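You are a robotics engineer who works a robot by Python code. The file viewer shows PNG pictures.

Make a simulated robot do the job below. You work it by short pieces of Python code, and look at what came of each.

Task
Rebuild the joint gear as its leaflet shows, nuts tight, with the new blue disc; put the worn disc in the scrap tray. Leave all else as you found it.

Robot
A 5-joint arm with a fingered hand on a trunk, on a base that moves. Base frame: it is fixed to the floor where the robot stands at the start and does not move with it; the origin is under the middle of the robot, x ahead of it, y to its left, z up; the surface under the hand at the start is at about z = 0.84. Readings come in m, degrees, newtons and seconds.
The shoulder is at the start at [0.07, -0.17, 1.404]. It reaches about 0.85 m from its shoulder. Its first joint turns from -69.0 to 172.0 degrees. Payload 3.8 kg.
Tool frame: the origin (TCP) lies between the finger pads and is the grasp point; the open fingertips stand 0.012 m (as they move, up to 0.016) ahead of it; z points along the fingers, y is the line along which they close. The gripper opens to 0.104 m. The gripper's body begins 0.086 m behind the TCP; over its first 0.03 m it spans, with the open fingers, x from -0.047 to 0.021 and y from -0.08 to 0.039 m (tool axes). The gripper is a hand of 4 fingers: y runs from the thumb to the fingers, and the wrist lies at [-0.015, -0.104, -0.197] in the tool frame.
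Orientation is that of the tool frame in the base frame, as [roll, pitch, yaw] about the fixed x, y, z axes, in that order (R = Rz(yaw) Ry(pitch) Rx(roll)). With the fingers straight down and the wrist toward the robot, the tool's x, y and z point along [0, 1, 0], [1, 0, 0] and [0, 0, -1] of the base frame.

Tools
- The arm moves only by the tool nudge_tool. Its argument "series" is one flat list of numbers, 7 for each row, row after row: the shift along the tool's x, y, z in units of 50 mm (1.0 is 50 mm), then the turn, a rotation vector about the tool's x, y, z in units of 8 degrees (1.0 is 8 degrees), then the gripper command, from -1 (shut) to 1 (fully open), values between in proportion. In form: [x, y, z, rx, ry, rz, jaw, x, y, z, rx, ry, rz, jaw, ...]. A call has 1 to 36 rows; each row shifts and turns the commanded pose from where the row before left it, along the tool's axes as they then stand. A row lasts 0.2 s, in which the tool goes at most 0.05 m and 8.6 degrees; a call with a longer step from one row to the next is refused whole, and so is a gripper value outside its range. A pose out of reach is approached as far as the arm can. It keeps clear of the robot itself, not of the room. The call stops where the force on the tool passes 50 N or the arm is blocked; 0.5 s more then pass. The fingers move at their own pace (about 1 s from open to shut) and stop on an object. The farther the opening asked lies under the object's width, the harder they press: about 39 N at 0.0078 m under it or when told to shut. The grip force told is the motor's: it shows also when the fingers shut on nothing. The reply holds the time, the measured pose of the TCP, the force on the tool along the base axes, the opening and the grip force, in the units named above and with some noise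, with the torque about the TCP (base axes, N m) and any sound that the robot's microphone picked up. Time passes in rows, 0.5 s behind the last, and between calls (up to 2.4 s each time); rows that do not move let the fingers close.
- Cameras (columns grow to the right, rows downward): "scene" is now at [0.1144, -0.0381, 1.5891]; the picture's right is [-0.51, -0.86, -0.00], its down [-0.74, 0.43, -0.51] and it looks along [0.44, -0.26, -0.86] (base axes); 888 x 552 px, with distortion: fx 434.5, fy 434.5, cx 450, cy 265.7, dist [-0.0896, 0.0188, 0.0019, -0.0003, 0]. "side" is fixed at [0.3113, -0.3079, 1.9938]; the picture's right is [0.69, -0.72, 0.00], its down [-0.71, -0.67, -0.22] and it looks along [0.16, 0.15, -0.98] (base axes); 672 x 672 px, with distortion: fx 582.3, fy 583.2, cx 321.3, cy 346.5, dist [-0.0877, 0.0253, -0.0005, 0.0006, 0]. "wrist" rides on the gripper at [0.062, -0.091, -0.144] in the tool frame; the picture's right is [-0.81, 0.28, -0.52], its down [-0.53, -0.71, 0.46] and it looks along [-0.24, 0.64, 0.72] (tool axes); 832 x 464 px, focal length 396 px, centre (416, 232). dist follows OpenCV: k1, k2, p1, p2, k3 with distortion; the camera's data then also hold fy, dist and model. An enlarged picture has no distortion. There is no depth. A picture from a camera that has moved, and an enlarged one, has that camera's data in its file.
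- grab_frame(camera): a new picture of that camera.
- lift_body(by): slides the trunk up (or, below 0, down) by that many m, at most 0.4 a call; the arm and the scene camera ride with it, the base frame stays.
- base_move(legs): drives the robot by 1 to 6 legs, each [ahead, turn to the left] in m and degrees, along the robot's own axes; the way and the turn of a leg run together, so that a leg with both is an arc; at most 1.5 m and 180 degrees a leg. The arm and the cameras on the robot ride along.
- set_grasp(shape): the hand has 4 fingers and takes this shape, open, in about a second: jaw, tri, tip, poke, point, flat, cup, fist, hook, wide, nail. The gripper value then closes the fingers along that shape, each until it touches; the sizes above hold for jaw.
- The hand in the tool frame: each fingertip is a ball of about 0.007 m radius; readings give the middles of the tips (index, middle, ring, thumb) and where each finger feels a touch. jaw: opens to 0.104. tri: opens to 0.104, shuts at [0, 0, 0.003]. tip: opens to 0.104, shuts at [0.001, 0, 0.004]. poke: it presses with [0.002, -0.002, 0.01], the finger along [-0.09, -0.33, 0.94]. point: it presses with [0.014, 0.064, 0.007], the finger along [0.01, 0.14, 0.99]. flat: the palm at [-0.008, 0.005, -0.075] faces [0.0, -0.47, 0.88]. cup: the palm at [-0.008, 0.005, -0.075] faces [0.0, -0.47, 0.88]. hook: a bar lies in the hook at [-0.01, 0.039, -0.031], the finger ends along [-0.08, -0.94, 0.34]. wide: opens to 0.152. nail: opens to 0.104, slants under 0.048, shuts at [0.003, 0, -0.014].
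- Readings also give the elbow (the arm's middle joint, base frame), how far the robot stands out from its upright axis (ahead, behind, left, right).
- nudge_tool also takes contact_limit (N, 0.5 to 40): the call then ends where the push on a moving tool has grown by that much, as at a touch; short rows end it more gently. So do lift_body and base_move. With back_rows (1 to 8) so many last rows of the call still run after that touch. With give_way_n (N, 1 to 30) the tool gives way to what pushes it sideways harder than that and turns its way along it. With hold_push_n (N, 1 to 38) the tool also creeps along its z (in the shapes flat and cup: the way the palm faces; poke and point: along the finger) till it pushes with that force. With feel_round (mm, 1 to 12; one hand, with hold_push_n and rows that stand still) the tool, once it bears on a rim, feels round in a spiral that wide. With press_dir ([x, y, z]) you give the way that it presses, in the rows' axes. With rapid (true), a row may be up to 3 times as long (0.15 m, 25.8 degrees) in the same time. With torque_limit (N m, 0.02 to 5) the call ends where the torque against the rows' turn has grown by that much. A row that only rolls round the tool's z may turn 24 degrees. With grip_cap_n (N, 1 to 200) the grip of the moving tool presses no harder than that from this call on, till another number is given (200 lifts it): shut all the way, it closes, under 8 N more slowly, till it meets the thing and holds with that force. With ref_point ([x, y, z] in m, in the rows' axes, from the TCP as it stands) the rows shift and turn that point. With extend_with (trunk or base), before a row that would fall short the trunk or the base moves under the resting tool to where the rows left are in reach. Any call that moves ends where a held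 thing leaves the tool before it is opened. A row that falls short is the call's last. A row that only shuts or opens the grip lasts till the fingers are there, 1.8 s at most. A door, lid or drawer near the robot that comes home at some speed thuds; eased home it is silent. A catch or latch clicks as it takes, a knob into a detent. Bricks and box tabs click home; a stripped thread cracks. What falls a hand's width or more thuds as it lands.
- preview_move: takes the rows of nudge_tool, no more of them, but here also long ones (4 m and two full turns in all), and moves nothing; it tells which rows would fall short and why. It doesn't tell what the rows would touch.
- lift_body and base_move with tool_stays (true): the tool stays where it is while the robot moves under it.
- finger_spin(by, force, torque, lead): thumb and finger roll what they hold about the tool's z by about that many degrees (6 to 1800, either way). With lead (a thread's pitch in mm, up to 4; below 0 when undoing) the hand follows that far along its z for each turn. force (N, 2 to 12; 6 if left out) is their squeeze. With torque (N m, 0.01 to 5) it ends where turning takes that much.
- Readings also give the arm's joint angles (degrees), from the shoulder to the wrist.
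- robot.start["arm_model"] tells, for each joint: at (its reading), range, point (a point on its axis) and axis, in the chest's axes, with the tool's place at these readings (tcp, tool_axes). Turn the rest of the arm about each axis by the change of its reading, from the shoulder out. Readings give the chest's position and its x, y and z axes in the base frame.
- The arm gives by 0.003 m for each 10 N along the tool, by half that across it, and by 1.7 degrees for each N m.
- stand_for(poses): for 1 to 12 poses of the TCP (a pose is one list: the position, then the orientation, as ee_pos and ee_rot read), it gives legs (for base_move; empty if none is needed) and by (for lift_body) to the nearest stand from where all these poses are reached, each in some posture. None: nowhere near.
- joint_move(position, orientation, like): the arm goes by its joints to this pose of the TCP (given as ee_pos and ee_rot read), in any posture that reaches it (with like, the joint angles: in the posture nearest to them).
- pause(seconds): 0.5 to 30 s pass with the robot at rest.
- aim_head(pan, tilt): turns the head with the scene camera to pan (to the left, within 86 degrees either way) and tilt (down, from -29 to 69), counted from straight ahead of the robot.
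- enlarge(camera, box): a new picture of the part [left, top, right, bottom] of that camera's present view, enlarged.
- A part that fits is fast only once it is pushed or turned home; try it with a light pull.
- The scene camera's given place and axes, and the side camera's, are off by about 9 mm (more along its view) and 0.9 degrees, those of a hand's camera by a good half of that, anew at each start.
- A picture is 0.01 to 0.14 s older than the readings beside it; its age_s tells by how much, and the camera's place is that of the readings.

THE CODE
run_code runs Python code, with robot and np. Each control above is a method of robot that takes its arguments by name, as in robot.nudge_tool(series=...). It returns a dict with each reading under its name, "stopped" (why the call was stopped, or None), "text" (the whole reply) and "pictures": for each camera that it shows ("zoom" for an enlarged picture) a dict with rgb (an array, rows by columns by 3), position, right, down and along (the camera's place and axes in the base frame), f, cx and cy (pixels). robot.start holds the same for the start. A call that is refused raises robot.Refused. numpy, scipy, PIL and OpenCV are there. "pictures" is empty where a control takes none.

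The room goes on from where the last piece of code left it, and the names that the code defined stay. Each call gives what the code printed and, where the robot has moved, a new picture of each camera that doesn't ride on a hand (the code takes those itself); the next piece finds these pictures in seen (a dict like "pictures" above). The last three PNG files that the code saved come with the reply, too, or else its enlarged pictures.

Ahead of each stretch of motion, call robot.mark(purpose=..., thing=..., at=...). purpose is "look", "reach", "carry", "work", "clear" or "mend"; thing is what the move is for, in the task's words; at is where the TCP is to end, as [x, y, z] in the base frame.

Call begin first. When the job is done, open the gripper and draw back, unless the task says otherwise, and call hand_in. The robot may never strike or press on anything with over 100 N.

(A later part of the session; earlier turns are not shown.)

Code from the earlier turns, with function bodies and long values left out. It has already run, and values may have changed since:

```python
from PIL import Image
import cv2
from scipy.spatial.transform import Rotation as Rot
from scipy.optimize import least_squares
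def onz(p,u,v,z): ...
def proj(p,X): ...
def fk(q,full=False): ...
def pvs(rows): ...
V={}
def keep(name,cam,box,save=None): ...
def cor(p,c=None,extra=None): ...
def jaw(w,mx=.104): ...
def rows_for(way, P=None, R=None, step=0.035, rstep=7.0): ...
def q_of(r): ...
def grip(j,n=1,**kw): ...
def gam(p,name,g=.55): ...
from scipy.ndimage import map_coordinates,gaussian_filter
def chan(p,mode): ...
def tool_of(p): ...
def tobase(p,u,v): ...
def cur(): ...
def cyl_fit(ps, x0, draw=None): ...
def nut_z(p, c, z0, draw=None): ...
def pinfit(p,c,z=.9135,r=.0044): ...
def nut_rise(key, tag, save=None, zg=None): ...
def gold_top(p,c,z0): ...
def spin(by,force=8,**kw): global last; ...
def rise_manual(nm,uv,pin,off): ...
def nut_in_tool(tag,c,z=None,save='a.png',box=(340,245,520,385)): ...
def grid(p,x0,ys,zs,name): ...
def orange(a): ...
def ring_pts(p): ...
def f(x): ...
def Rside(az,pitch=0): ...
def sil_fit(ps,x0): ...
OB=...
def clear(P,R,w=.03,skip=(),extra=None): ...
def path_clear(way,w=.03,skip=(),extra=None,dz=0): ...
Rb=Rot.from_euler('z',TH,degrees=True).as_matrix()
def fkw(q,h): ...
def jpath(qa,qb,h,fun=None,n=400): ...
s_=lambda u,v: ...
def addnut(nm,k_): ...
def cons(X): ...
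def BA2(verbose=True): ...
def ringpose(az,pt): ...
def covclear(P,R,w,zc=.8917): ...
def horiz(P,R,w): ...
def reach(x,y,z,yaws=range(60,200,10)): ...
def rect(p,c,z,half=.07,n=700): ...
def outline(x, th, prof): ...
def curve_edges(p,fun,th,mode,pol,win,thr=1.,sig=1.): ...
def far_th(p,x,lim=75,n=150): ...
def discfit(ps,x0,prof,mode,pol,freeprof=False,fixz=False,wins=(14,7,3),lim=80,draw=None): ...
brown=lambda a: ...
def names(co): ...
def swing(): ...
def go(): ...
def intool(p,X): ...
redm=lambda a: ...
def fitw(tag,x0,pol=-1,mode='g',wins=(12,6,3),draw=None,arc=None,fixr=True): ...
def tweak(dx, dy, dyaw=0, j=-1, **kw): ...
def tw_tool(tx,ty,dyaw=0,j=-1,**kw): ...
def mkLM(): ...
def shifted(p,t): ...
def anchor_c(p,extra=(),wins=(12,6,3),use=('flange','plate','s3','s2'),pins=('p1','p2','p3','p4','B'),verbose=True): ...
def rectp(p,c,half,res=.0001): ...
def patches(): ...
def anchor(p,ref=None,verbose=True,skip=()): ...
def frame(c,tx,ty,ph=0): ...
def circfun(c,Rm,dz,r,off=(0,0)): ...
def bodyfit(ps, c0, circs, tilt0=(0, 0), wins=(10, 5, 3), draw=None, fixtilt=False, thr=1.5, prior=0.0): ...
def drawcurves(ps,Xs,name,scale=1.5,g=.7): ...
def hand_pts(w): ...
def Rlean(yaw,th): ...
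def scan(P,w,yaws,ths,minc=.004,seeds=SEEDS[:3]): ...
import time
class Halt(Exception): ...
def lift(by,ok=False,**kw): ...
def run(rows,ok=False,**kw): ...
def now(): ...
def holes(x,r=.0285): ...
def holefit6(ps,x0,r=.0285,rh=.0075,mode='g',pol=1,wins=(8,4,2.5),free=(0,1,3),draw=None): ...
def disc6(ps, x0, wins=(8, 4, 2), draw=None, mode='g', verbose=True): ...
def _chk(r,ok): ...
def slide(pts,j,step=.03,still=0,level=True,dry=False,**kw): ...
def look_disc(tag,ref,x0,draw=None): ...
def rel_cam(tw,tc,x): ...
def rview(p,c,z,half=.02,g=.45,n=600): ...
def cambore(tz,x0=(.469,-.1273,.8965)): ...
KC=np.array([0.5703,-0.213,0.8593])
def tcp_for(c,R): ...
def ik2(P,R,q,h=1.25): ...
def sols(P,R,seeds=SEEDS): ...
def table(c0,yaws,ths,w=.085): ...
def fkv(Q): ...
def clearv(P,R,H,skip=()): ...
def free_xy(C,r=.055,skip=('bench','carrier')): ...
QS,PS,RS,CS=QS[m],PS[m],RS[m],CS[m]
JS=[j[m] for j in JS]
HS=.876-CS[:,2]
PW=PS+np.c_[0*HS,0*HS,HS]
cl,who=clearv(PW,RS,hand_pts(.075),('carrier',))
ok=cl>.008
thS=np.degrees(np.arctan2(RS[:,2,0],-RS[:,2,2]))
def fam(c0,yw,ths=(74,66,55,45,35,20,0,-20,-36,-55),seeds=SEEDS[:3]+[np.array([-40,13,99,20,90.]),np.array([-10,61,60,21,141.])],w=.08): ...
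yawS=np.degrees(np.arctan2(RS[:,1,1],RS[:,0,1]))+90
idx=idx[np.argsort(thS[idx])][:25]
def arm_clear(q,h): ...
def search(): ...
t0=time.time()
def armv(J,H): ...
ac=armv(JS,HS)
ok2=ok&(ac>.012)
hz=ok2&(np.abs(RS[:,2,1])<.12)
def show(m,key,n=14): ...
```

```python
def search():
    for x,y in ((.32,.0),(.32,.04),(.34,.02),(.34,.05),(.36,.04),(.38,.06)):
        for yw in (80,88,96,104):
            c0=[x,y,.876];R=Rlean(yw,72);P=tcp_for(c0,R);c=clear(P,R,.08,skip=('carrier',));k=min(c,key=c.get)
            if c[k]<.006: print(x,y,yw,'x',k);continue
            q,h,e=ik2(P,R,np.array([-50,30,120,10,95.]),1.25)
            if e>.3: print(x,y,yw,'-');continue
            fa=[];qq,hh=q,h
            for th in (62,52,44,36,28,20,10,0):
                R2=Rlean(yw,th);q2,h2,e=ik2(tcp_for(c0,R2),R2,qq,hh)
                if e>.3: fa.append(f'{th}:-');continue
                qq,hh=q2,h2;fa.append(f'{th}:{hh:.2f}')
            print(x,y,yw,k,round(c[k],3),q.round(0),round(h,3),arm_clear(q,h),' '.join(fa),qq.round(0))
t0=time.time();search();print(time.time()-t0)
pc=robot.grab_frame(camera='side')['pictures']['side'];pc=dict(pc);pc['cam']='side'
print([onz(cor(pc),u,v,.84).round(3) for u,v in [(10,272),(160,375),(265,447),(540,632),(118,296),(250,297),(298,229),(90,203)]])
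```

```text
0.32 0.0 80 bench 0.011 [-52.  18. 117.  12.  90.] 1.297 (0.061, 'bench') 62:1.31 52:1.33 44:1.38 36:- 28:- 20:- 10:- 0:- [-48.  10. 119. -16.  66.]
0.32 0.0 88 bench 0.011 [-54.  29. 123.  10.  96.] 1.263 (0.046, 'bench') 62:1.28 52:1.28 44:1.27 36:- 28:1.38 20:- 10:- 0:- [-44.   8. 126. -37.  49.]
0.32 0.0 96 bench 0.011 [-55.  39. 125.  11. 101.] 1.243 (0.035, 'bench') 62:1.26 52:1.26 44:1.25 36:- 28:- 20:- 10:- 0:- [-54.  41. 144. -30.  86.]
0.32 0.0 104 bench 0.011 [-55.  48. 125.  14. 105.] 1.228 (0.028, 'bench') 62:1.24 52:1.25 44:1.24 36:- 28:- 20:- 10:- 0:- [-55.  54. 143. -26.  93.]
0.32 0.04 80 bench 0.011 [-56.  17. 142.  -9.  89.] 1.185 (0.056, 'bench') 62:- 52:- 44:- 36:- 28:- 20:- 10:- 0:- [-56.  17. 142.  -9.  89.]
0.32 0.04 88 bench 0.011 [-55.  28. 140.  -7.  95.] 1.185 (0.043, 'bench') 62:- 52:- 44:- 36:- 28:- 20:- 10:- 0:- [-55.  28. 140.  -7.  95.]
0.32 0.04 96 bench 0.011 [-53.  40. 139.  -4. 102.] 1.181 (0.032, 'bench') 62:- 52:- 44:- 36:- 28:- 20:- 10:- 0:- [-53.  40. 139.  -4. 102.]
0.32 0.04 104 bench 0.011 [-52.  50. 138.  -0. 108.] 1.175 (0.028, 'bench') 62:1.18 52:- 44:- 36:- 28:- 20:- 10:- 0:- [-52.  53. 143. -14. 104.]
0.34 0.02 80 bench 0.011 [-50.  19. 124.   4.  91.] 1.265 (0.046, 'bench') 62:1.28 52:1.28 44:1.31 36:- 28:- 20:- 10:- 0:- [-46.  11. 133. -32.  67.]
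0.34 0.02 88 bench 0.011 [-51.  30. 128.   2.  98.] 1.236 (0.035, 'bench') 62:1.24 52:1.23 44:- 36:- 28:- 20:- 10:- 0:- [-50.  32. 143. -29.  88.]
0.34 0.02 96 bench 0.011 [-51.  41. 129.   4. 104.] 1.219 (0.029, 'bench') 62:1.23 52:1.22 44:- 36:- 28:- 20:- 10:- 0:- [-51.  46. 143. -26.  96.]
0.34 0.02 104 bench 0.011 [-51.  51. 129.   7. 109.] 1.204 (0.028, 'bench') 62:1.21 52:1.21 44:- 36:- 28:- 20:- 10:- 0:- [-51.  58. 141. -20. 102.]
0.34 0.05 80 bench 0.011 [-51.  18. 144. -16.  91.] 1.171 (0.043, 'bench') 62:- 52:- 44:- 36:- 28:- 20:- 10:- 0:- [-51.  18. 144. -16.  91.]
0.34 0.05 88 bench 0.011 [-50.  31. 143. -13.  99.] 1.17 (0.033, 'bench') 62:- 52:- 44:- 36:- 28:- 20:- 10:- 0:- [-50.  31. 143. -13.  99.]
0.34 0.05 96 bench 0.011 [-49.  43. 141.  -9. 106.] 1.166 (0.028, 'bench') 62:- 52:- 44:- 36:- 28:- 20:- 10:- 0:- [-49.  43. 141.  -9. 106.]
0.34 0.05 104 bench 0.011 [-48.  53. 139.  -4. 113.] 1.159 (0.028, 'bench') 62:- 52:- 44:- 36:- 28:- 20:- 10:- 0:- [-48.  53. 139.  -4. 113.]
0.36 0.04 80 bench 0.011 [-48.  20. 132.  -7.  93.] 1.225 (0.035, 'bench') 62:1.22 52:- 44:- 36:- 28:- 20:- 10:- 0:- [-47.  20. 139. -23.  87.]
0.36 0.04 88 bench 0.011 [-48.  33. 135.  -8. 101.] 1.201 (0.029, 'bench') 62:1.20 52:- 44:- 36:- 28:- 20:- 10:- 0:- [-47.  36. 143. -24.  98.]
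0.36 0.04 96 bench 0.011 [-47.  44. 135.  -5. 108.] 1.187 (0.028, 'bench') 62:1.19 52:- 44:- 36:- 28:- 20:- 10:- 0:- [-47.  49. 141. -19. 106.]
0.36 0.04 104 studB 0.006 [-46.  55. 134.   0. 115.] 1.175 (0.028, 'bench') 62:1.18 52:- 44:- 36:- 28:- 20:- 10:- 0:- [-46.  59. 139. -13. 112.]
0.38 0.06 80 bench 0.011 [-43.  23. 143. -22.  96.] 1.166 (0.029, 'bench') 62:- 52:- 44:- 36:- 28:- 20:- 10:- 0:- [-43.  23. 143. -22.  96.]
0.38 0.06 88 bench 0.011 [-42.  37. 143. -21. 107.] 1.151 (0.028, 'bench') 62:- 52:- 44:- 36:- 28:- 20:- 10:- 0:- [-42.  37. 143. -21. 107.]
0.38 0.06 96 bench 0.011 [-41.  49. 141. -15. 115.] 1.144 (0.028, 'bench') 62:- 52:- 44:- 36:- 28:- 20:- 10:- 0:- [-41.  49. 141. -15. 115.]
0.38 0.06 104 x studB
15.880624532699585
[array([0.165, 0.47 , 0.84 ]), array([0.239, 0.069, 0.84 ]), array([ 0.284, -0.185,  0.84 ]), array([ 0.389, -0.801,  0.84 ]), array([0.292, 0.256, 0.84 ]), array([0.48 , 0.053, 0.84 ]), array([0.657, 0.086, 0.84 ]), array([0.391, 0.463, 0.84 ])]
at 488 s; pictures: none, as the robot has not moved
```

```python
def cand(c0,yw,th,seed,h0=1.15,w=.084):
    R=Rlean(yw,th);P=tcp_for(c0,R);c=clear(P,R,w,skip=('carrier',));k=min(c,key=c.get);q,h,e=ik2(P,R,np.array(seed,float),h0)
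    return (f'{c0[:2]} yaw{yw} th{th}: {k} {c[k]:.3f} '+(f'{q.round(0)} h{h:.3f} arm {arm_clear(q,h)}' if e<.3 else 'unreach'))
for yw,th in ((124,-31),(127,-32),(130,-33),(133,-34)): print(cand(KC.tolist(),yw,th,[-50,95,120,-50,70]))
for x,y in ((.73,-.27),(.75,-.25),(.77,-.27),(.75,-.31)):
    for yw in (124,130,136):
        print(cand([x,y,.8624],yw,2,[-52,116,58,35,112]))
        for th in (-50,-58): print('    ',cand([x,y,.8624],yw,th,[-50,115,95,-35,65]))
for x,y in ((.75,-.25),(.77,-.27),(.78,-.22),(.76,-.34)):
    for yw in (62,70,78):
        for th in (48,55): print(cand([x,y,.877],yw,th,[-27,89,66,26,155],w=.075))
```

```text
[0.5703, -0.213] yaw124 th-31: gear 0.006 [-51.  98. 121. -53.  76.] h1.242 arm (0.056, 'studC')
[0.5703, -0.213] yaw127 th-32: gear 0.007 [-47.  92. 121. -51.  66.] h1.243 arm (0.055, 'studC')
[0.5703, -0.213] yaw130 th-33: gear 0.008 [-43.  85. 120. -49.  56.] h1.249 arm (0.054, 'studC')
[0.5703, -0.213] yaw133 th-34: gear 0.009 [-40.  78. 118. -46.  45.] h1.261 arm (0.053, 'studC')
[0.73, -0.27] yaw124 th2: bench 0.014 [-51. 114.  61.  33. 112.] h1.140 arm (0.111, 'cover')
     [0.73, -0.27] yaw124 th-50: bench 0.013 unreach
     [0.73, -0.27] yaw124 th-58: bench 0.013 unreach
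[0.73, -0.27] yaw130 th2: bench 0.014 [-50. 115.  57.  41. 108.] h1.118 arm (0.111, 'cover')
     [0.73, -0.27] yaw130 th-50: cover 0.011 [-50. 113.  98. -40.  73.] h1.163 arm (0.056, 'cover')
     [0.73, -0.27] yaw130 th-58: cover 0.011 [-46. 111. 102. -49.  64.] h1.129 arm (0.032, 'gear')
[0.73, -0.27] yaw136 th2: bench 0.014 [-49. 116.  53.  49. 105.] h1.089 arm (0.112, 'cover')
     [0.73, -0.27] yaw136 th-50: cover 0.007 [-41. 103.  98. -34.  57.] h1.152 arm (0.053, 'cover')
     [0.73, -0.27] yaw136 th-58: cover 0.008 [-33.  97. 103. -42.  43.] h1.121 arm (0.036, 'cover')
[0.75, -0.25] yaw124 th2: bench 0.014 [-51. 119.  58.  36. 117.] h1.105 arm (0.112, 'cover')
     [0.75, -0.25] yaw124 th-50: bench 0.013 unreach
     [0.75, -0.25] yaw124 th-58: bench 0.013 unreach
[0.75, -0.25] yaw130 th2: bench 0.014 [-49. 119.  54.  45. 113.] h1.074 arm (0.113, 'cover')
     [0.75, -0.25] yaw130 th-50: bench 0.013 [-57. 122.  93. -39.  84.] h1.167 arm (0.062, 'gear')
     [0.75, -0.25] yaw130 th-58: bench 0.013 [-57. 123.  97. -49.  80.] h1.145 arm (0.034, 'gear')
[0.75, -0.25] yaw136 th2: bench 0.014 [-48. 121.  47.  56. 110.] h1.028 arm (0.114, 'cover')
     [0.75, -0.25] yaw136 th-50: bench 0.013 [-46. 113.  96. -33.  69.] h1.136 arm (0.056, 'cover')
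     [0.75, -0.25] yaw136 th-58: bench 0.013 [-41. 110. 101. -42.  59.] h1.104 arm (0.039, 'gear')
[0.77, -0.27] yaw124 th2: bench 0.014 [-51. 121.  45.  50. 120.] h1.037 arm (0.115, 'cover')
     [0.77, -0.27] yaw124 th-50: bench 0.013 unreach
     [0.77, -0.27] yaw124 th-58: bench 0.013 unreach
[0.77, -0.27] yaw130 th2: bench 0.014 unreach
     [0.77, -0.27] yaw130 th-50: bench 0.013 [-56. 121.  88. -33.  83.] h1.155 arm (0.056, 'cover')
     [0.77, -0.27] yaw130 th-58: bench 0.013 [-55. 121.  92. -43.  77.] h1.132 arm (0.04, 'cover')
[0.77, -0.27] yaw136 th2: bench 0.014 unreach
     [0.77, -0.27] yaw136 th-50: cover 0.005 [-46. 113.  90. -27.  69.] h1.127 arm (0.052, 'cover')
     [0.77, -0.27] yaw136 th-58: cover 0.005 [-41. 110.  95. -36.  59.] h1.097 arm (0.033, 'cover')
[0.75, -0.31] yaw124 th2: bench 0.014 [-51. 116.  46.  49. 114.] h1.075 arm (0.114, 'cover')
     [0.75, -0.31] yaw124 th-50: cover -0.000 [-60. 118.  87. -37.  86.] h1.183 arm (0.052, 'cover')
     [0.75, -0.31] yaw124 th-58: cover 0.000 [-60. 119.  91. -47.  81.] h1.164 arm (0.033, 'cover')
[0.75, -0.31] yaw130 th2: bench 0.014 [-49. 118.  37.  62. 112.] h1.015 arm (0.109, 'studC')
     [0.75, -0.31] yaw130 th-50: cover -0.012 [-47. 108.  90. -32.  68.] h1.155 arm (0.051, 'cover')
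     [0.75, -0.31] yaw130 th-58: cover -0.017 [-41. 104.  95. -41.  56.] h1.123 arm (0.03, 'cover')
[0.75, -0.31] yaw136 th2: bench 0.014 unreach
     [0.75, -0.31] yaw136 th-50: cover -0.013 [-39. 100.  90. -25.  54.] h1.150 arm (0.051, 'cover')
     [0.75, -0.31] yaw136 th-58: cover -0.026 [-30.  93.  94. -33.  39.] h1.127 arm (0.03, 'cover')
[0.75, -0.25] yaw62 th48: cover 0.021 [-34.  93.  80.  -1. 162.] h1.151 arm (0.049, 'cover')
[0.75, -0.25] yaw62 th55: cover 0.008 [-27.  85.  78.   2. 157.] h1.148 arm (0.028, 'cover')
[0.75, -0.25] yaw70 th48: cover 0.023 [-33.  94.  74.  11. 159.] h1.131 arm (0.049, 'cover')
[0.75, -0.25] yaw70 th55: cover 0.010 [-27.  89.  72.  15. 157.] h1.120 arm (0.028, 'cover')
[0.75, -0.25] yaw78 th48: cover 0.028 [-32.  97.  68.  25. 158.] h1.097 arm (0.049, 'cover')
[0.75, -0.25] yaw78 th55: cover 0.014 [-27.  94.  66.  29. 159.] h1.077 arm (0.028, 'cover')
[0.77, -0.27] yaw62 th48: cover 0.027 [-34.  97.  73.   5. 166.] h1.122 arm (0.049, 'cover')
[0.77, -0.27] yaw62 th55: cover 0.013 [-28.  90.  73.   8. 163.] h1.112 arm (0.028, 'cover')
[0.77, -0.27] yaw70 th48: bench 0.029 [-33.  99.  67.  18. 163.] h1.093 arm (0.049, 'cover')
[0.77, -0.27] yaw70 th55: cover 0.015 [-27.  94.  66.  22. 163.] h1.075 arm (0.028, 'cover')
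[0.77, -0.27] yaw78 th48: bench 0.029 [-32. 103.  59.  33. 163.] h1.042 arm (0.049, 'cover')
[0.77, -0.27] yaw78 th55: cover 0.021 [-26. 101.  57.  37. 165.] h1.008 arm (0.031, 'cover')
[0.78, -0.22] yaw62 th48: bench 0.029 unreach
[0.78, -0.22] yaw62 th55: cover 0.014 [-29.  98.  80.   1. 170.] h1.077 arm (0.028, 'cover')
[0.78, -0.22] yaw70 th48: bench 0.029 [-34. 104.  74.  12. 169.] h1.069 arm (0.049, 'cover')
[0.78, -0.22] yaw70 th55: cover 0.015 [-28. 100.  73.  14. 168.] h1.046 arm (0.028, 'cover')
[0.78, -0.22] yaw78 th48: bench 0.029 [-32. 107.  66.  26. 168.] h1.022 arm (0.049, 'cover')
[0.78, -0.22] yaw78 th55: cover 0.019 [-26. 105.  65.  30. 170.] h0.985 arm (0.028, 'cover')
[0.76, -0.34] yaw62 th48: cover 0.028 [-33.  91.  61.  17. 160.] h1.135 arm (0.051, 'cover')
[0.76, -0.34] yaw62 th55: cover 0.022 [-27.  86.  59.  21. 158.] h1.125 arm (0.028, 'unit')
[0.76, -0.34] yaw70 th48: bench 0.029 [-33.  95.  54.  31. 160.] h1.091 arm (0.051, 'unit')
[0.76, -0.34] yaw70 th55: bench 0.028 [-27.  92.  52.  36. 161.] h1.070 arm (0.023, 'unit')
[0.76, -0.34] yaw78 th48: bench 0.029 [-32. 102.  43.  49. 162.] h1.008 arm (0.032, 'unit')
[0.76, -0.34] yaw78 th55: bench 0.028 [-26. 105.  37.  58. 169.] h0.926 arm (-0.01, 'unit')
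at 488 s; pictures: none, as the robot has not moved
```

```python
def jmove(qb,j,extra=None,w=.084,minc=.012,skip=(),hh=None,dry=False,step=1.):
    h=last['chest position'][2] if hh is None else hh;W=jpath(q_of(last),qb,h)
    if step<1: W=jpath2(q_of(last),qb,h,step)
    pc_=path_clear(W,w,skip=skip,extra=extra);qa=q_of(last);ac_=min(arm_clear(qa+(qb-qa)*t,h) for t in np.linspace(0,1,8))
    print('   path',len(W)-1,pc_,'arm',ac_,'zmin',round(min(x[0][2] for x in W),3),'end',W[-1][0].round(4))
    if dry: return W
    assert (not pc_ or min(pc_.values())>minc) and ac_[0]>.012
    rows=rows_for([(x[0],x[1],j,.049) for x in W[1:]],W[0][0],W[0][1],rstep=8.5);pv=pvs(rows);assert pv=='None',pv
    return run(rows)
def jpath2(qa,qb,h,k):
    ts=np.linspace(0,1,300);W=[fkw(qa+(qb-qa)*t,h) for t in ts]
    c=np.r_[0,np.cumsum([max(np.linalg.norm(W[i+1][0]-W[i][0])/.04,np.degrees(Rot.from_matrix(W[i][1].T@W[i+1][1]).magnitude())/8.0) for i in range(299)])]/k
    m=min(35,int(np.ceil(c[-1])));return [W[min(299,int(np.searchsorted(c,c[-1]*i/m)))] for i in range(m+1)]
RA=Rlean(130,-33);PA=tcp_for(KC,RA);qA,hA,e=ik2(PA,RA,np.array([-43,85,120,-49,56.]),1.25);print(qA,hA,e)
jmove(qA,jaw(.084),hh=1.375,dry=True)
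robot.mark(purpose='mend',thing='carrier',at=[float(v) for v in PA])
lift(1.375-last['chest position'][2])
jmove(qA,jaw(.084),minc=.006)
P,R=now();print(P-PA)
lift(PA[2]+.022-P[2])
keep('k2w','wrist',(230,130,690,450));gam(V['k2w'],'a.png',.7)
keep('k2c','scene',(520,160,660,270));gam(V['k2c'],'b.png',.7)
keep('g4s','side',(262,312,358,408),'c.png')
```

```text
[-43.3558  84.9829 119.8333 -48.8155  55.5341] 1.2492341760658028 1.8730587521692072e-13
   path 5 {'gear': 0.027, 'studA': 0.019, 'studC': 0.021} arm (0.17, 'studC') zmin 0.952 end [ 0.5691 -0.2115  0.988 ]
clock: 488.9 | ee_pos: [0.4699, -0.1274, 0.9524] | ee_rot: [180.0, -0.1, 132.0] | wrist_force: [-0.6, 0.6, -0.4] | moment: [-0.02, 0.01, -0.01] | finger_gap: 0.0395 | grasp_force: 0.1 | fingertips: [[-0.0004, 0.0271, 0.0039], [-0.0078, -0.0033, -0.0459], [-0.0248, -0.0071, -0.0554], [0.0005, -0.0285, 0.0029]] | joint angles: [-53.5, 91.4, 0.0, 122.7, 0.0, -25.5, 81.9] | chest position: [-0.001, -0.0001, 1.3755]
   path 5 {'gear': 0.027, 'studA': 0.02, 'studC': 0.022} arm (0.171, 'studC') zmin 0.953 end [ 0.5691 -0.2115  0.9885]
clock: 490.4 | ee_pos: [0.5709, -0.2128, 0.9883] | ee_rot: [180.0, 33.2, 130.2] | wrist_force: [-0.6, 0.9, 0.1] | moment: [0.02, 0.0, 0.02] | finger_gap: 0.0845 | grasp_force: 0.1 | fingertips: [[0.0003, 0.0491, 0.004], [-0.0078, -0.0033, -0.0459], [-0.0248, -0.0071, -0.0554], [0.0006, -0.0496, 0.0027]] | joint angles: [-43.2, 84.8, 0.0, 119.7, 0.0, -48.7, 55.1] | joints allow a turn about the tool's z of: [0.0, 0.0] | chest position: [-0.0012, -0.0, 1.3755]
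[ 0.0013 -0.0015  0.1256]
clock: 492.1 | ee_pos: [0.571, -0.2127, 0.8841] | ee_rot: [-179.9, 33.1, 130.3] | wrist_force: [-0.2, 0.6, 0.2] | moment: [0.02, 0.0, 0.0] | finger_gap: 0.0845 | grasp_force: 0.1 | fingertips: [[0.0003, 0.0491, 0.004], [-0.0078, -0.0033, -0.0459], [-0.0248, -0.0071, -0.0554], [0.0006, -0.0496, 0.0027]] | joint angles: [-43.3, 84.9, 0.0, 119.8, 0.0, -48.7, 55.2] | chest position: [0.0004, -0.0005, 1.2706]
at 492 s; pictures: scene, side, a.png, b.png, c.png
```

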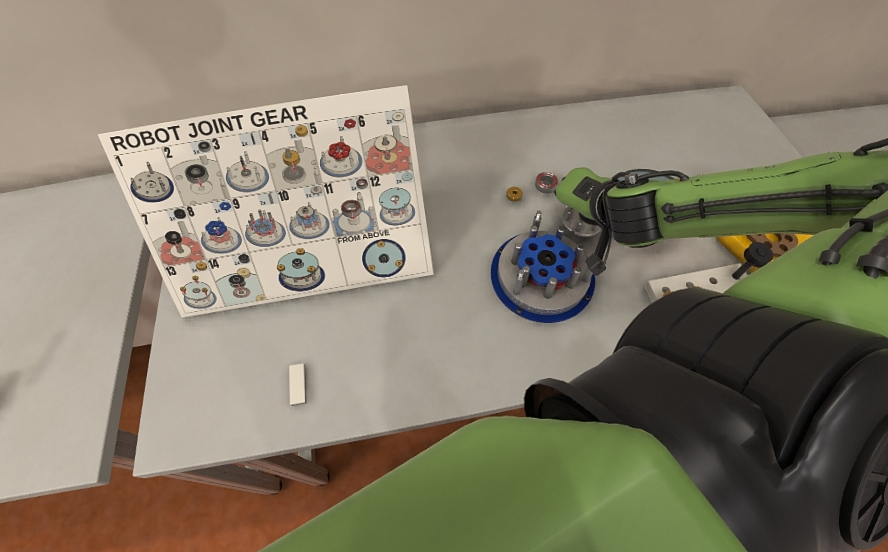

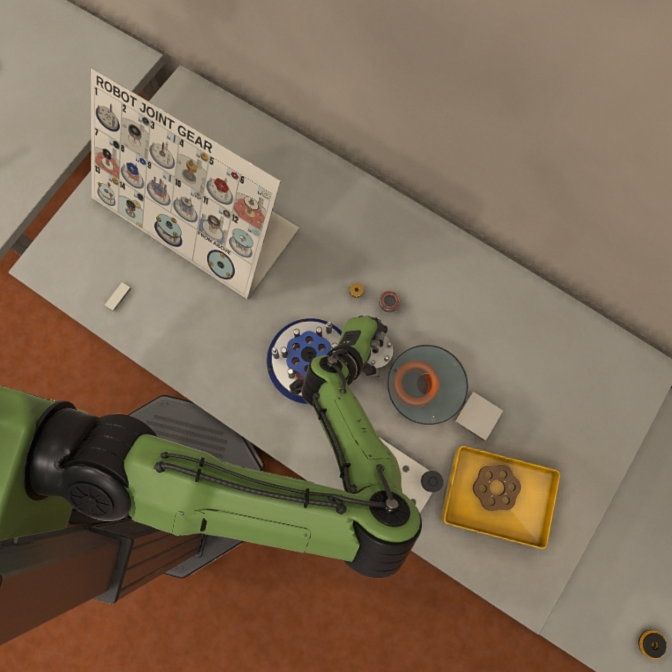

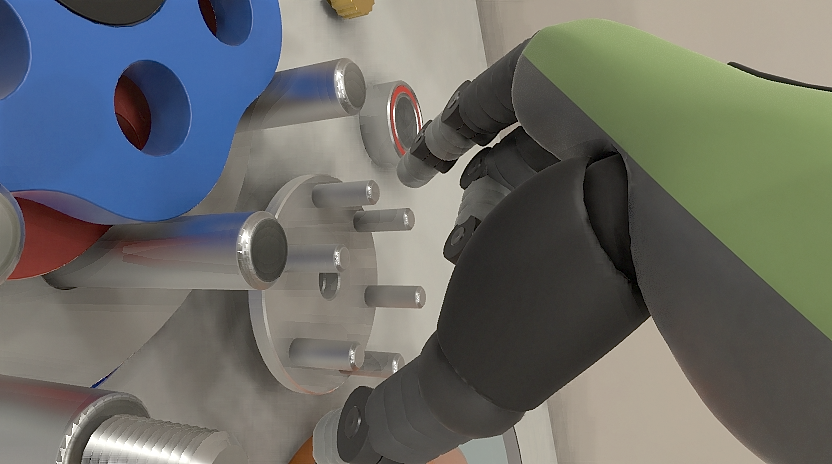

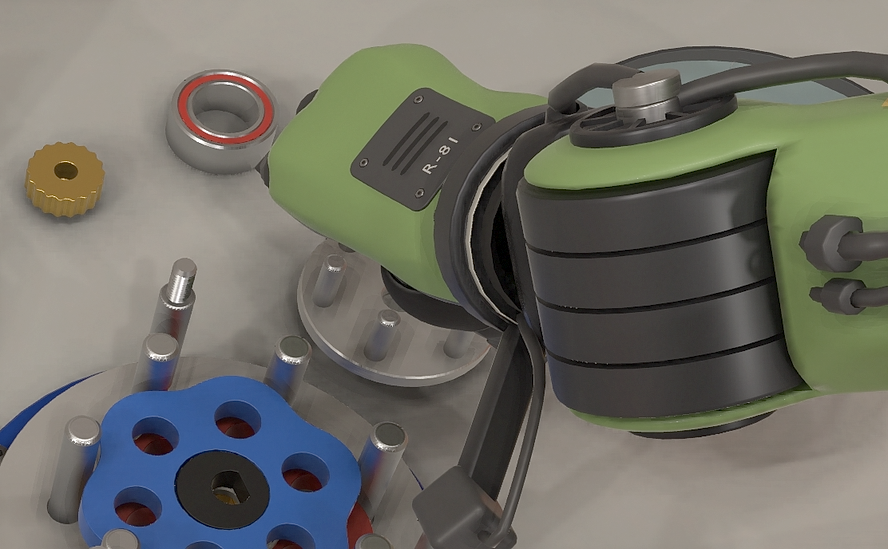

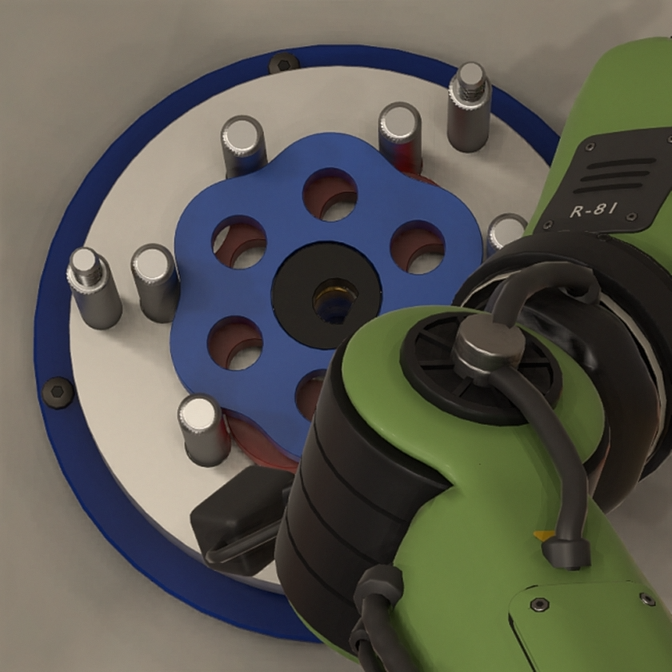

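```python
CYL=[((0,0),.0358,-.0025,.0025,.0005),((0,0),.012,.0025,.0187,.0006)]+[((.0284*np.cos(a),.0284*np.sin(a)),.004,-.025,-.0025,.0012) for a in np.radians(np.arange(6)*60)]
def cyl_hit(o,X,cyls,eps=.0004):
    d=X-o;occ=np.zeros(len(X),bool)
    for (cx,cy),r,z0,z1,ch in cyls:
        r=r-eps-.3*ch;ox,oy=o[0]-cx,o[1]-cy;a=d[:,0]**2+d[:,1]**2+1e-15;b=ox*d[:,0]+oy*d[:,1];c=ox*ox+oy*oy-r*r;D=b*b-a*c;s=np.sqrt(np.maximum(D,0))
        ta,tb=(z0+eps-o[2])/d[:,2],(z1-eps-o[2])/d[:,2];t0=np.maximum((-b-s)/a,np.minimum(ta,tb));t1=np.minimum((-b+s)/a,np.maximum(ta,tb))
        occ|=(D>0)&(t0<t1)&(t0<.998)
    return occ
def model_edges(o,cyls,bores=(),ds=.0012):
    X=[];T=[]
    for (cx,cy),r,z0,z1,ch in cyls:
        v=np.array([o[0]-cx,o[1]-cy]);L=np.linalg.norm(v);a0=np.arctan2(v[1],v[0]);al=np.arccos(min(1,r/L))
        if L>r*1.5:
            for sg in (-1,1):
                for z in np.arange(z0+ch+.0004,z1-ch,ds): X.append([cx+r*np.cos(a0+sg*al),cy+r*np.sin(a0+sg*al),z]);T.append([0,0,1])
        for z,sg in ((z0,-1),(z1,1)):
            if (r<.03) and abs(abs(z)-.0025)<1e-6: continue
            facing=(o[2]-z)*sg>0
            for t in np.arange(0,2*np.pi,ds/r):
                near=np.cos(t-a0)>np.cos(al)
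                if facing==near: continue
                X.append([cx+(r-.3*ch)*np.cos(t),cy+(r-.3*ch)*np.sin(t),z-sg*.3*ch]);T.append([-np.sin(t),np.cos(t),0])
    X,T=np.array(X),np.array(T);m=~cyl_hit(o,X,cyls);X,T=X[m],T[m]
    for r,z,sg in bores:
        if (o[2]-z)*sg>0:
            t=np.arange(0,2*np.pi,ds/r);B=np.c_[r*np.cos(t),r*np.sin(t),np.full(len(t),z)];m=~cyl_hit(o,B,cyls);X=np.vstack([X,B[m]]);T=np.vstack([T,np.c_[-np.sin(t),np.cos(t),0*t][m]])
    return X,T
CBORE=[(.0068,-.0025,-1),(.0064,.0187,1)]
def modelfit(ps,c,Rm,cyls=CYL,bores=CBORE,wins=(10,6,3,2),draw=None,lock=None,thr=.5,verbose=True,masks=None):
    c=np.array(c,float);Is=[gaussian_filter(chan(p,'g'),1.) for p in ps];qs=[cor(p) for p in ps];w_=np.zeros(6) if lock is None else np.array(lock,float)*1e4
    for w in wins:
        data=[]
        for pi,(q,I) in enumerate(zip(qs,Is)):
            X,T=model_edges((np.array(q['position'])-c)@Rm,cyls,bores);U=proj(q,c+X@Rm.T);Tt=proj(q,c+(X+1e-4*T)@Rm.T)-U;N=np.c_[Tt[:,1],-Tt[:,0]];N/=np.linalg.norm(N,axis=1)[:,None]+1e-12
            s=np.arange(-w,w+.01,.25);pp=U[:,None,:]+s[None,:,None]*N[:,None,:];ins=(pp.min((1,2))>1)&(pp[...,0].max(1)<I.shape[1]-2)&(pp[...,1].max(1)<I.shape[0]-2)
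            g=np.abs(np.gradient(map_coordinates(I,[pp[...,1],pp[...,0]],order=3,prefilter=False,mode='nearest'),.25,axis=1))*np.exp(-.5*(s/(1.0*w))**2);i=g.argmax(1);m=ins&(g.max(1)>thr)&(i>0)&(i<len(s)-1)
            dark=map_coordinates(np.asarray(ps[pi]['rgb']).mean(2),[pp[...,1],pp[...,0]],order=1,mode='nearest').max(1)<np.percentile(np.asarray(ps[pi]['rgb']).mean(2),70)*.42;m&=~dark
            data.append((q,X[m],N[m],pp[np.arange(len(U)),i][m]))
        def f(y):
            R2=Rot.from_rotvec(y[3:]).as_matrix()@Rm;return np.concatenate([((proj(q,c+y[:3]+X@R2.T)-E)*N).sum(1) for q,X,N,E in data]+[y*w_*[30,30,30,1,1,1]])
        s=least_squares(f,np.zeros(6),x_scale=[.001]*3+[.03]*3,loss='cauchy',f_scale=.15*w+.25,max_nfev=40);c=c+s.x[:3];Rm=Rot.from_rotvec(s.x[3:]).as_matrix()@Rm
    a=Rm[:,2]
    if verbose: print('   model',c.round(4),'axis',a.round(3),'psi',np.degrees(np.arccos(a[2])).round(1),'pin0 az',np.degrees(np.arctan2(Rm[1,0],Rm[0,0])).round(1),'inl',int((np.abs(s.fun[:-6])<.8).sum()),'/',len(s.fun)-6,('tool '+str(intool(ps[0],c).round(4))+' axis_t '+str((tool_of(ps[0])[1].T@a).round(3))) if ps[0]['cam']=='wrist' else '')
    if draw: drawmodel(ps,c,Rm,draw,cyls,bores)
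    return c,Rm
def drawmodel(ps,c,Rm,name,cyls=CYL,bores=CBORE,scale=1.5):
    ims=[]
    for p in ps:
        q=cor(p);X,T=model_edges((np.array(q['position'])-c)@Rm,cyls,bores,.0016)
        im=cv2.resize((255*(np.asarray(p['rgb'])/255.)**.7).astype(np.uint8),None,fx=scale,fy=scale,interpolation=cv2.INTER_CUBIC)
        for u in proj(q,c+X@Rm.T): cv2.circle(im,tuple(int(round(((a+.5)*scale-.5)*16)) for a in u),16,(255,255,0),-1,cv2.LINE_AA,4)
        ims.append(im)
    W=max(i.shape[1] for i in ims);Image.fromarray(np.vstack([np.pad(i,((0,0),(0,W-i.shape[1]),(0,0))) for i in ims])).save(name)
KR=Rot.from_euler('z',31,degrees=True).as_matrix()@np.diag([1,-1,-1.])
ks=modelfit([V['k1s']],KC,KR,lock=[0,0,1,1,1,0],draw='b.png')
keep('k2z','wrist',(335,225,495,415))
kw=modelfit([V['k2z']],ks[0],ks[1],lock=[0,0,0,1,1,0],wins=(16,10,6,3,2),draw='a.png')
```

```text
model [ 0.5699 -0.2132  0.8593] axis [-0. -0. -1.] psi 180.0 pin0 az 31.0 inl 373 / 486 
   model [ 0.5694 -0.2123  0.8583] axis [ 0. -0. -1.] psi 180.0 pin0 az 30.9 inl 334 / 429 tool [ 0.0133 -0.0002  0.0202] axis_t [0.547 0.    0.837]
at 492 s; pictures: b.png, a.png
```

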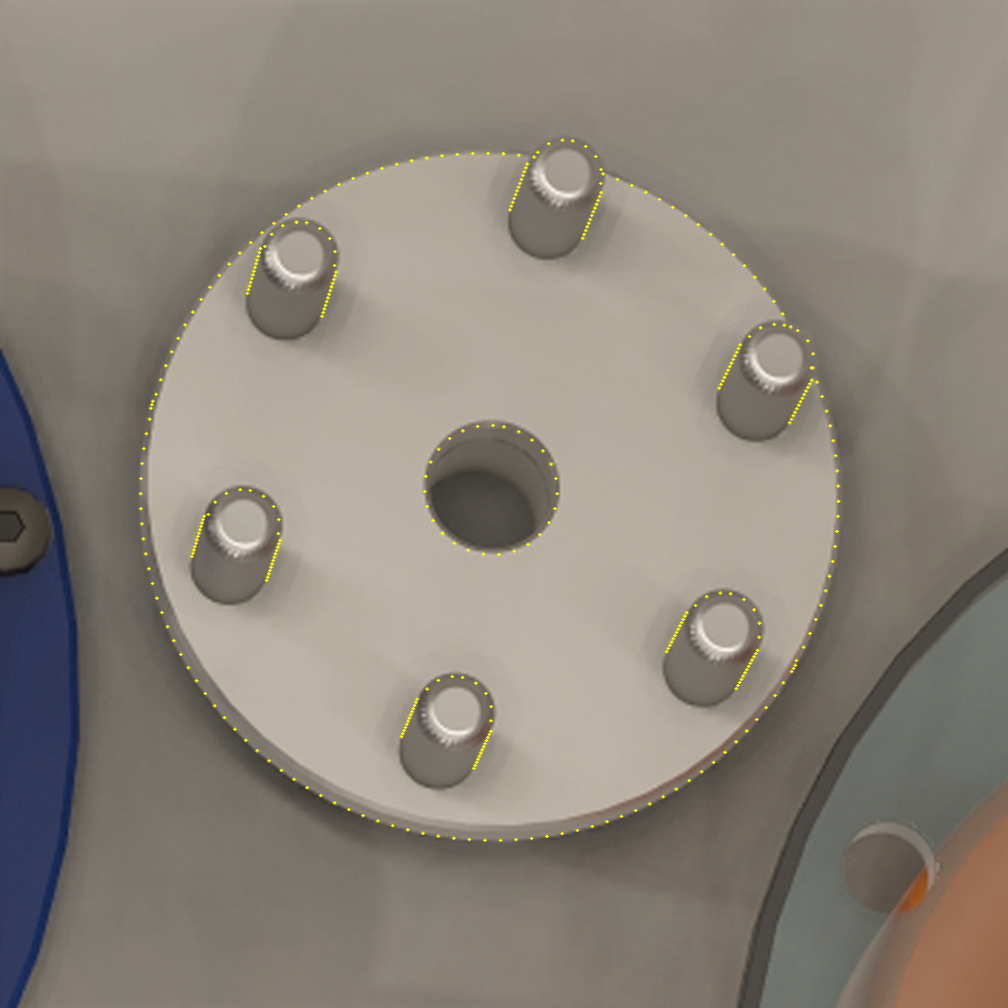

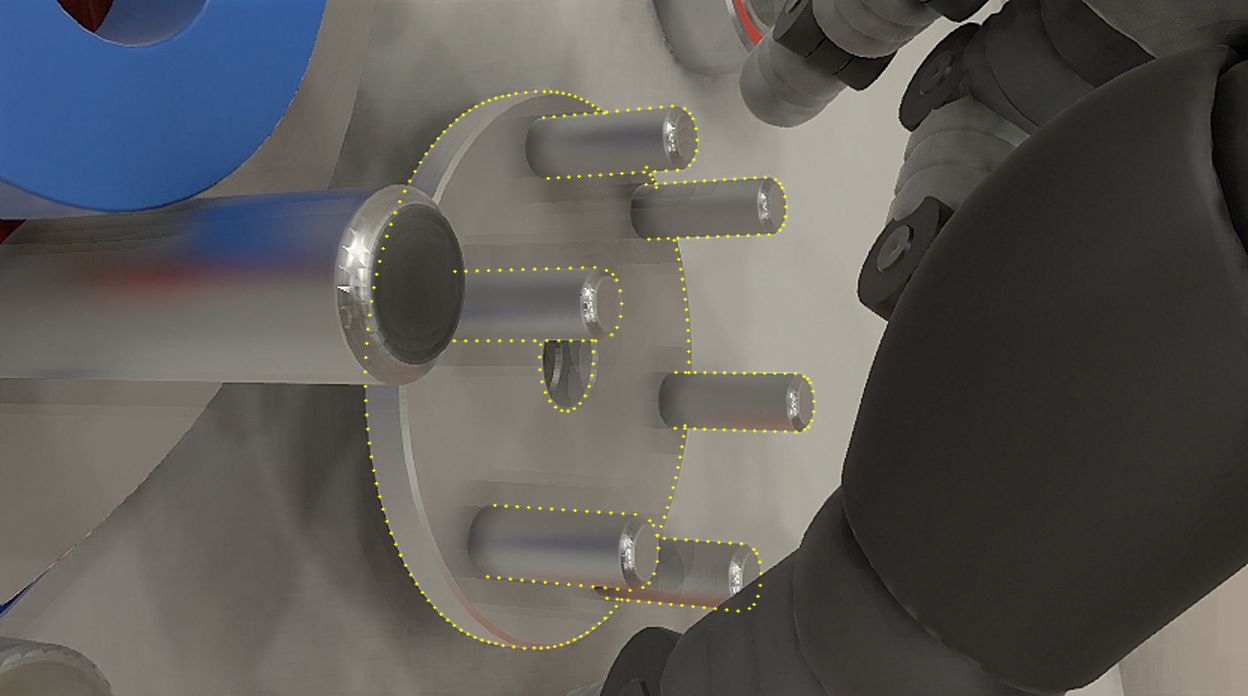

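```python
print(CYL,CBORE); print(OB)
for c in ['scene','side','wrist']:
    p=robot.grab_frame(camera=c)['pictures'][c]; Image.fromarray(np.asarray(p['rgb'])).save(f'/tmp/{c}.png')
```

```text
[((0, 0), 0.0358, -0.0025, 0.0025, 0.0005), ((0, 0), 0.012, 0.0025, 0.0187, 0.0006), ((np.float64(0.0284), np.float64(0.0)), 0.004, -0.025, -0.0025, 0.0012), ((np.float64(0.014200000000000004), np.float64(0.024595121467478057)), 0.004, -0.025, -0.0025, 0.0012), ((np.float64(-0.014199999999999994), np.float64(0.02459512146747806)), 0.004, -0.025, -0.0025, 0.0012), ((np.float64(-0.0284), np.float64(3.477996909578483e-18)), 0.004, -0.025, -0.0025, 0.0012), ((np.float64(-0.014200000000000013), np.float64(-0.02459512146747805)), 0.004, -0.025, -0.0025, 0.0012), ((np.float64(0.014200000000000004), np.float64(-0.024595121467478057)), 0.004, -0.025, -0.0025, 0.0012)] [(0.0068, -0.0025, -1), (0.0064, 0.0187, 1)]
{'gear': ('c', array([ 0.4691, -0.1312]), 0.056, 0.9145), 'flange': ('c', array([ 0.4677, -0.1312]), 0.088, 0.85), 'ring': ('c', array([ 0.5721, -0.316 ]), 0.045, 0.889), 'unit': ('c', array([ 0.4455, -0.4545]), 0.02, 0.94), 'nutC': ('c', array([ 0.4078, -0.369 ]), 0.016, 0.876), 'nutB': ('c', array([ 0.4  , -0.324]), 0.016, 0.876), 'nutA': ('c', array([ 0.64, -0.1 ]), 0.016, 0.856), 'rack': ('b', array([ 0.4116, -0.393 ]), 9.9, (0.046, 0.09), 0.8615), 'tray': ('b', array([ 0.5235, -0.578 ]), 29, (0.074, 0.098), 0.88), 'bench': ('b', array([ 0.57, -0.15]), 9.9, (0.305, 1.2), 0.8405), 'pad': ('b', array([ 0.616, -0.451]), 10, (0.036, 0.036), 0.855), 'cover': ('c', array([ 0.5828, -0.3332]), 0.077, 0.8965), 'plate': ('c', array([ 0.4691, -0.1312]), 0.077, 0.868), 'studA': ('c', array([ 0.5349, -0.1197]), 0.006, 0.928), 'studB': ('c', array([ 0.4263, -0.0797]), 0.006, 0.928), 'studC':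 ('c', array([ 0.446 , -0.1939]), 0.006, 0.928), 'brg': ('c', array([ 0.671, -0.164]), 0.0215, 0.857), 'leaflet': ('b', array([0.62, 0.22]), 0, (0.13, 0.17), 1.06), 'carrier': ('c', array([ 0.5705, -0.213 ]), 0.036, 0.885), 'wdisc': ('c', array([ 0.5353, -0.5658]), 0.047, 0.856)}
at 492 s; pictures: scene.png, side.png, wrist.png
```

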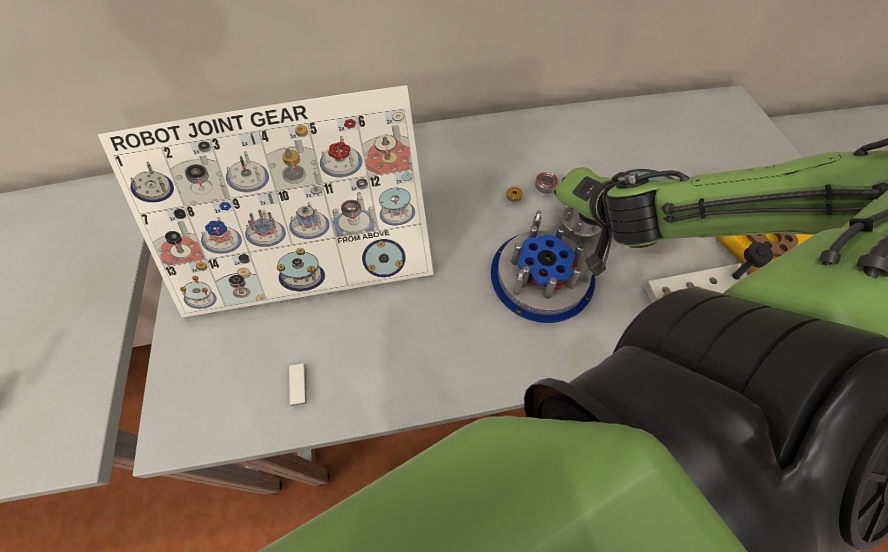

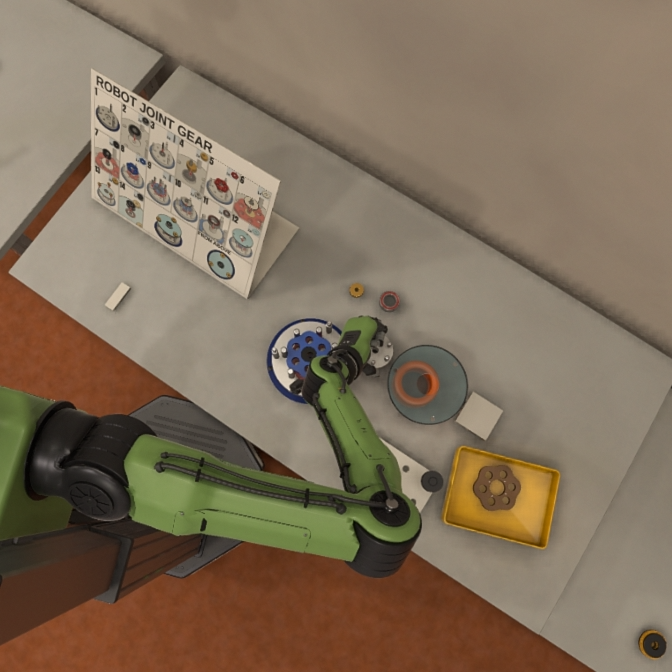

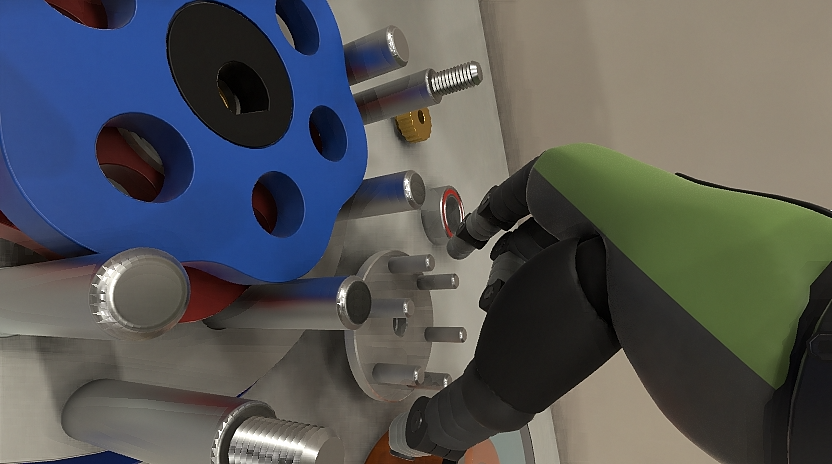

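```python
robot.mark(purpose='mend',thing='carrier (turn it right side up)',at=[0.571,-0.2127,0.863])
r=lift(-0.021,contact_limit=4)
p=keep('k5w','wrist',(300,190,560,464))
kw=modelfit([p],kw[0],kw[1],draw='/tmp/a.png')
print(last['fingertips'])
```

```text
clock: 493.9 | ee_pos: [0.57, -0.2122, 0.8643] | ee_rot: [180.0, 33.1, 130.2] | wrist_force: [0.1, -0.8, 0.2] | moment: [0.03, 0.02, -0.01] | finger_gap: 0.0845 | grasp_force: 0.0 | fingertips: [[0.0003, 0.0491, 0.004], [-0.0078, -0.0033, -0.0459], [-0.0248, -0.0071, -0.0554], [0.0006, -0.0496, 0.0027]] | joint angles: [-43.0, 84.4, 0.0, 119.6, 0.0, -48.5, 54.7] | chest position: [0.0005, 0.0011, 1.2516]
   model [ 0.5695 -0.2124  0.8595] axis [ 0.008 -0.002 -1.   ] psi 179.5 pin0 az 30.9 inl 277 / 318 tool [0.0031 0.0007 0.0026] axis_t [0.54  0.004 0.841]
[[0.0003, 0.0491, 0.004], [-0.0078, -0.0033, -0.0459], [-0.0248, -0.0071, -0.0554], [0.0006, -0.0496, 0.0027]]
at 494 s; pictures: scene, side, a.png
```

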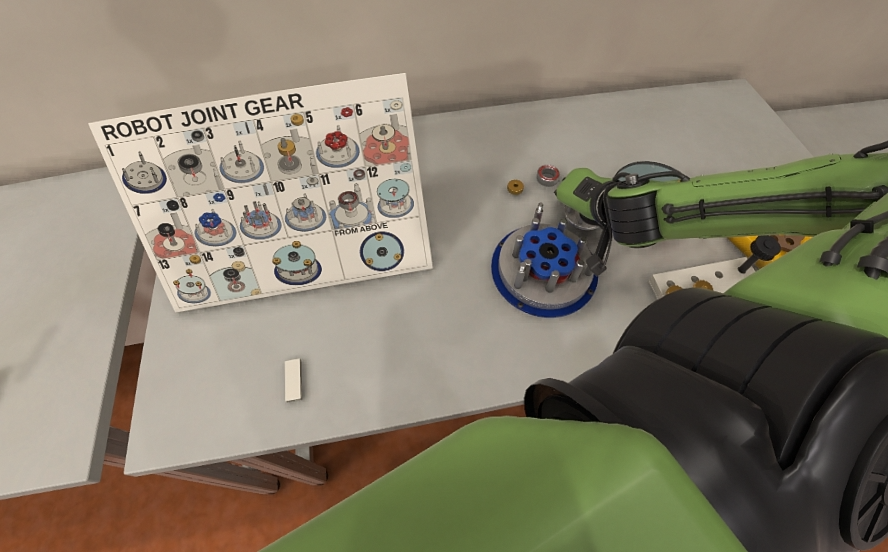

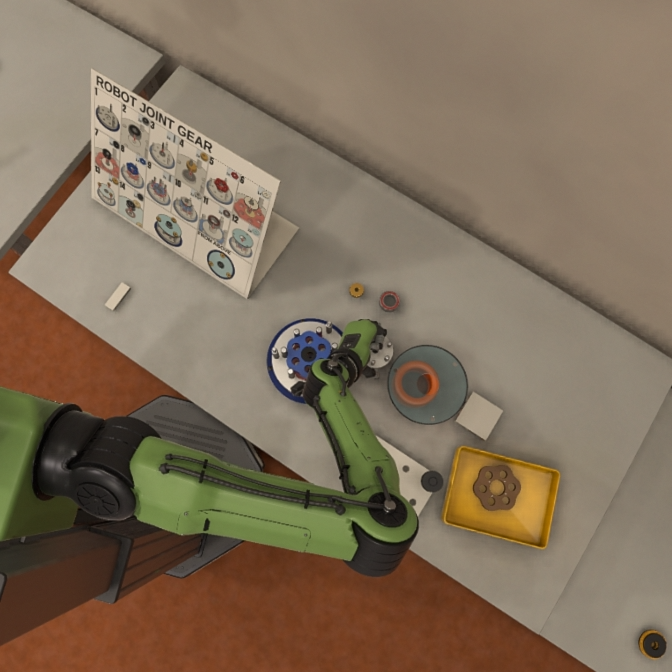

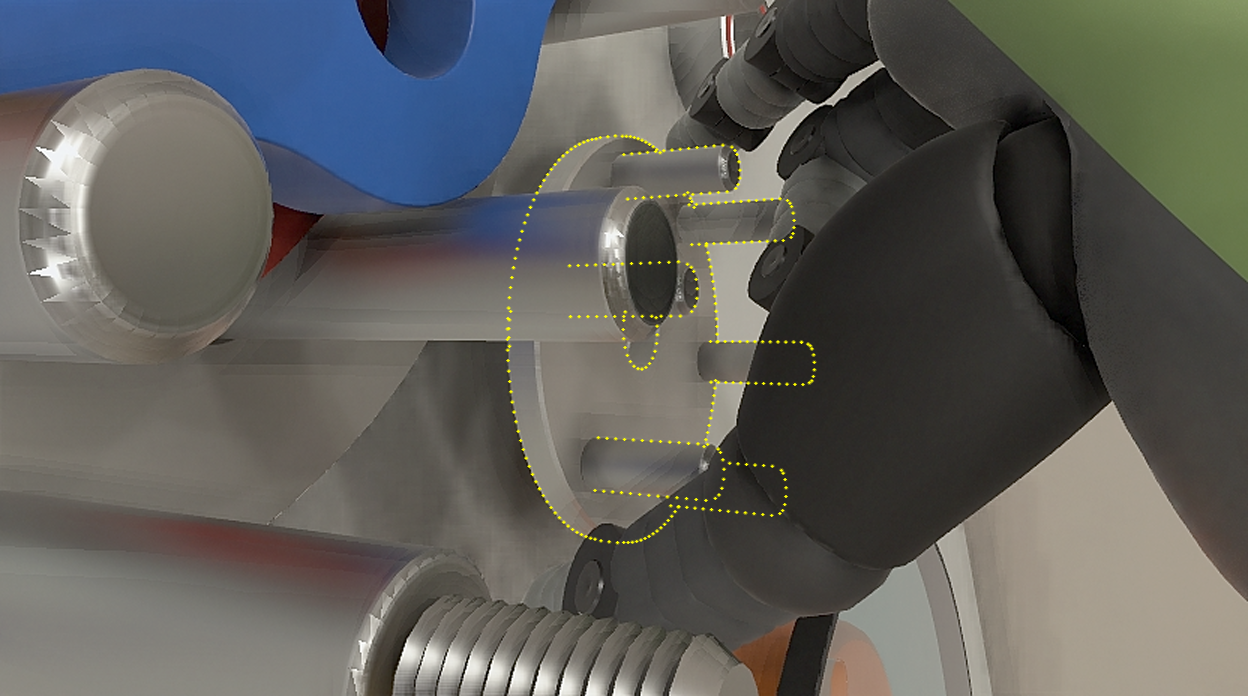

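```python
JK=jaw(.058)
r=grip(JK,2,grip_cap_n=9)
print(last['text'])
p=keep('k6w','wrist',(300,190,560,464))
kw=modelfit([p],kw[0],kw[1],draw='/tmp/a.png')
```

```text
clock: 495.2 | ee_pos: [0.5698, -0.2123, 0.8643] | ee_rot: [180.0, 33.1, 130.2] | wrist_force: [0.1, -0.2, -0.2] | mean force: [-0.12, -0.12, 0.08] | moment: [0.0, 0.01, -0.02] | finger_gap: 0.066 | grasp_force: 9.0 | fingertips: [[0.0004, 0.0385, 0.0041], [-0.0079, -0.0034, -0.054], [-0.0251, -0.0074, -0.0617], [0.0, -0.0404, 0.0028]] | touch: [[-0.0003, 0.0351, 0.0033], -, -, [-0.0002, -0.0352, 0.003]] | joint angles: [-43.0, 84.4, 0.0, 119.5, 0.0, -48.5, 54.6] | joints allow a turn about the tool's z of: [0.0, 0.0] | chest position: [0.0003, 0.001, 1.2516]
clock: 495.2
ee_pos: [0.5698, -0.2123, 0.8643]
ee_rot: [180.0, 33.1, 130.2]
wrist_force: [0.1, -0.2, -0.2]
mean force: [-0.12, -0.12, 0.08]
moment: [0.0, 0.01, -0.02]
finger_gap: 0.066
grasp_force: 9.0
shape: tip
fingertips: [[0.0004, 0.0385, 0.0041], [-0.0079, -0.0034, -0.054], [-0.0251, -0.0074, -0.0617], [0.0, -0.0404, 0.0028]]
touch: [[-0.0003, 0.0351, 0.0033], -, -, [-0.0002, -0.0352, 0.003]]
joint angles: [-43.0, 84.4, 0.0, 119.5, 0.0, -48.5, 54.6]
elbow: [0.3081, -0.406, 1.2072]
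joints allow a turn about the tool's z of: [0.0, 0.0]
trunk travel left (down, up): [-0.703, 0.237]
robot x, y, heading: [0.0024, -0.0017, 30.2]
stands out: [0.439, 0.272, 0.309, 0.577]
chest position: [0.0003, 0.001, 1.2516]
chest axes: [[0.866, 0.5, 0.0], [-0.5, 0.866, 0.0003], [0.0001, -0.0003, 1.0]]
head pan, tilt: [-30.4, 59.1]
   model [ 0.5688 -0.2128  0.8594] axis [ 0.007 -0.004 -1.   ] psi 179.5 pin0 az 30.2 inl 255 / 311 tool [0.0033 0.0001 0.0026] axis_t [0.54  0.002 0.842]
at 495 s; pictures: scene, side, a.png
```

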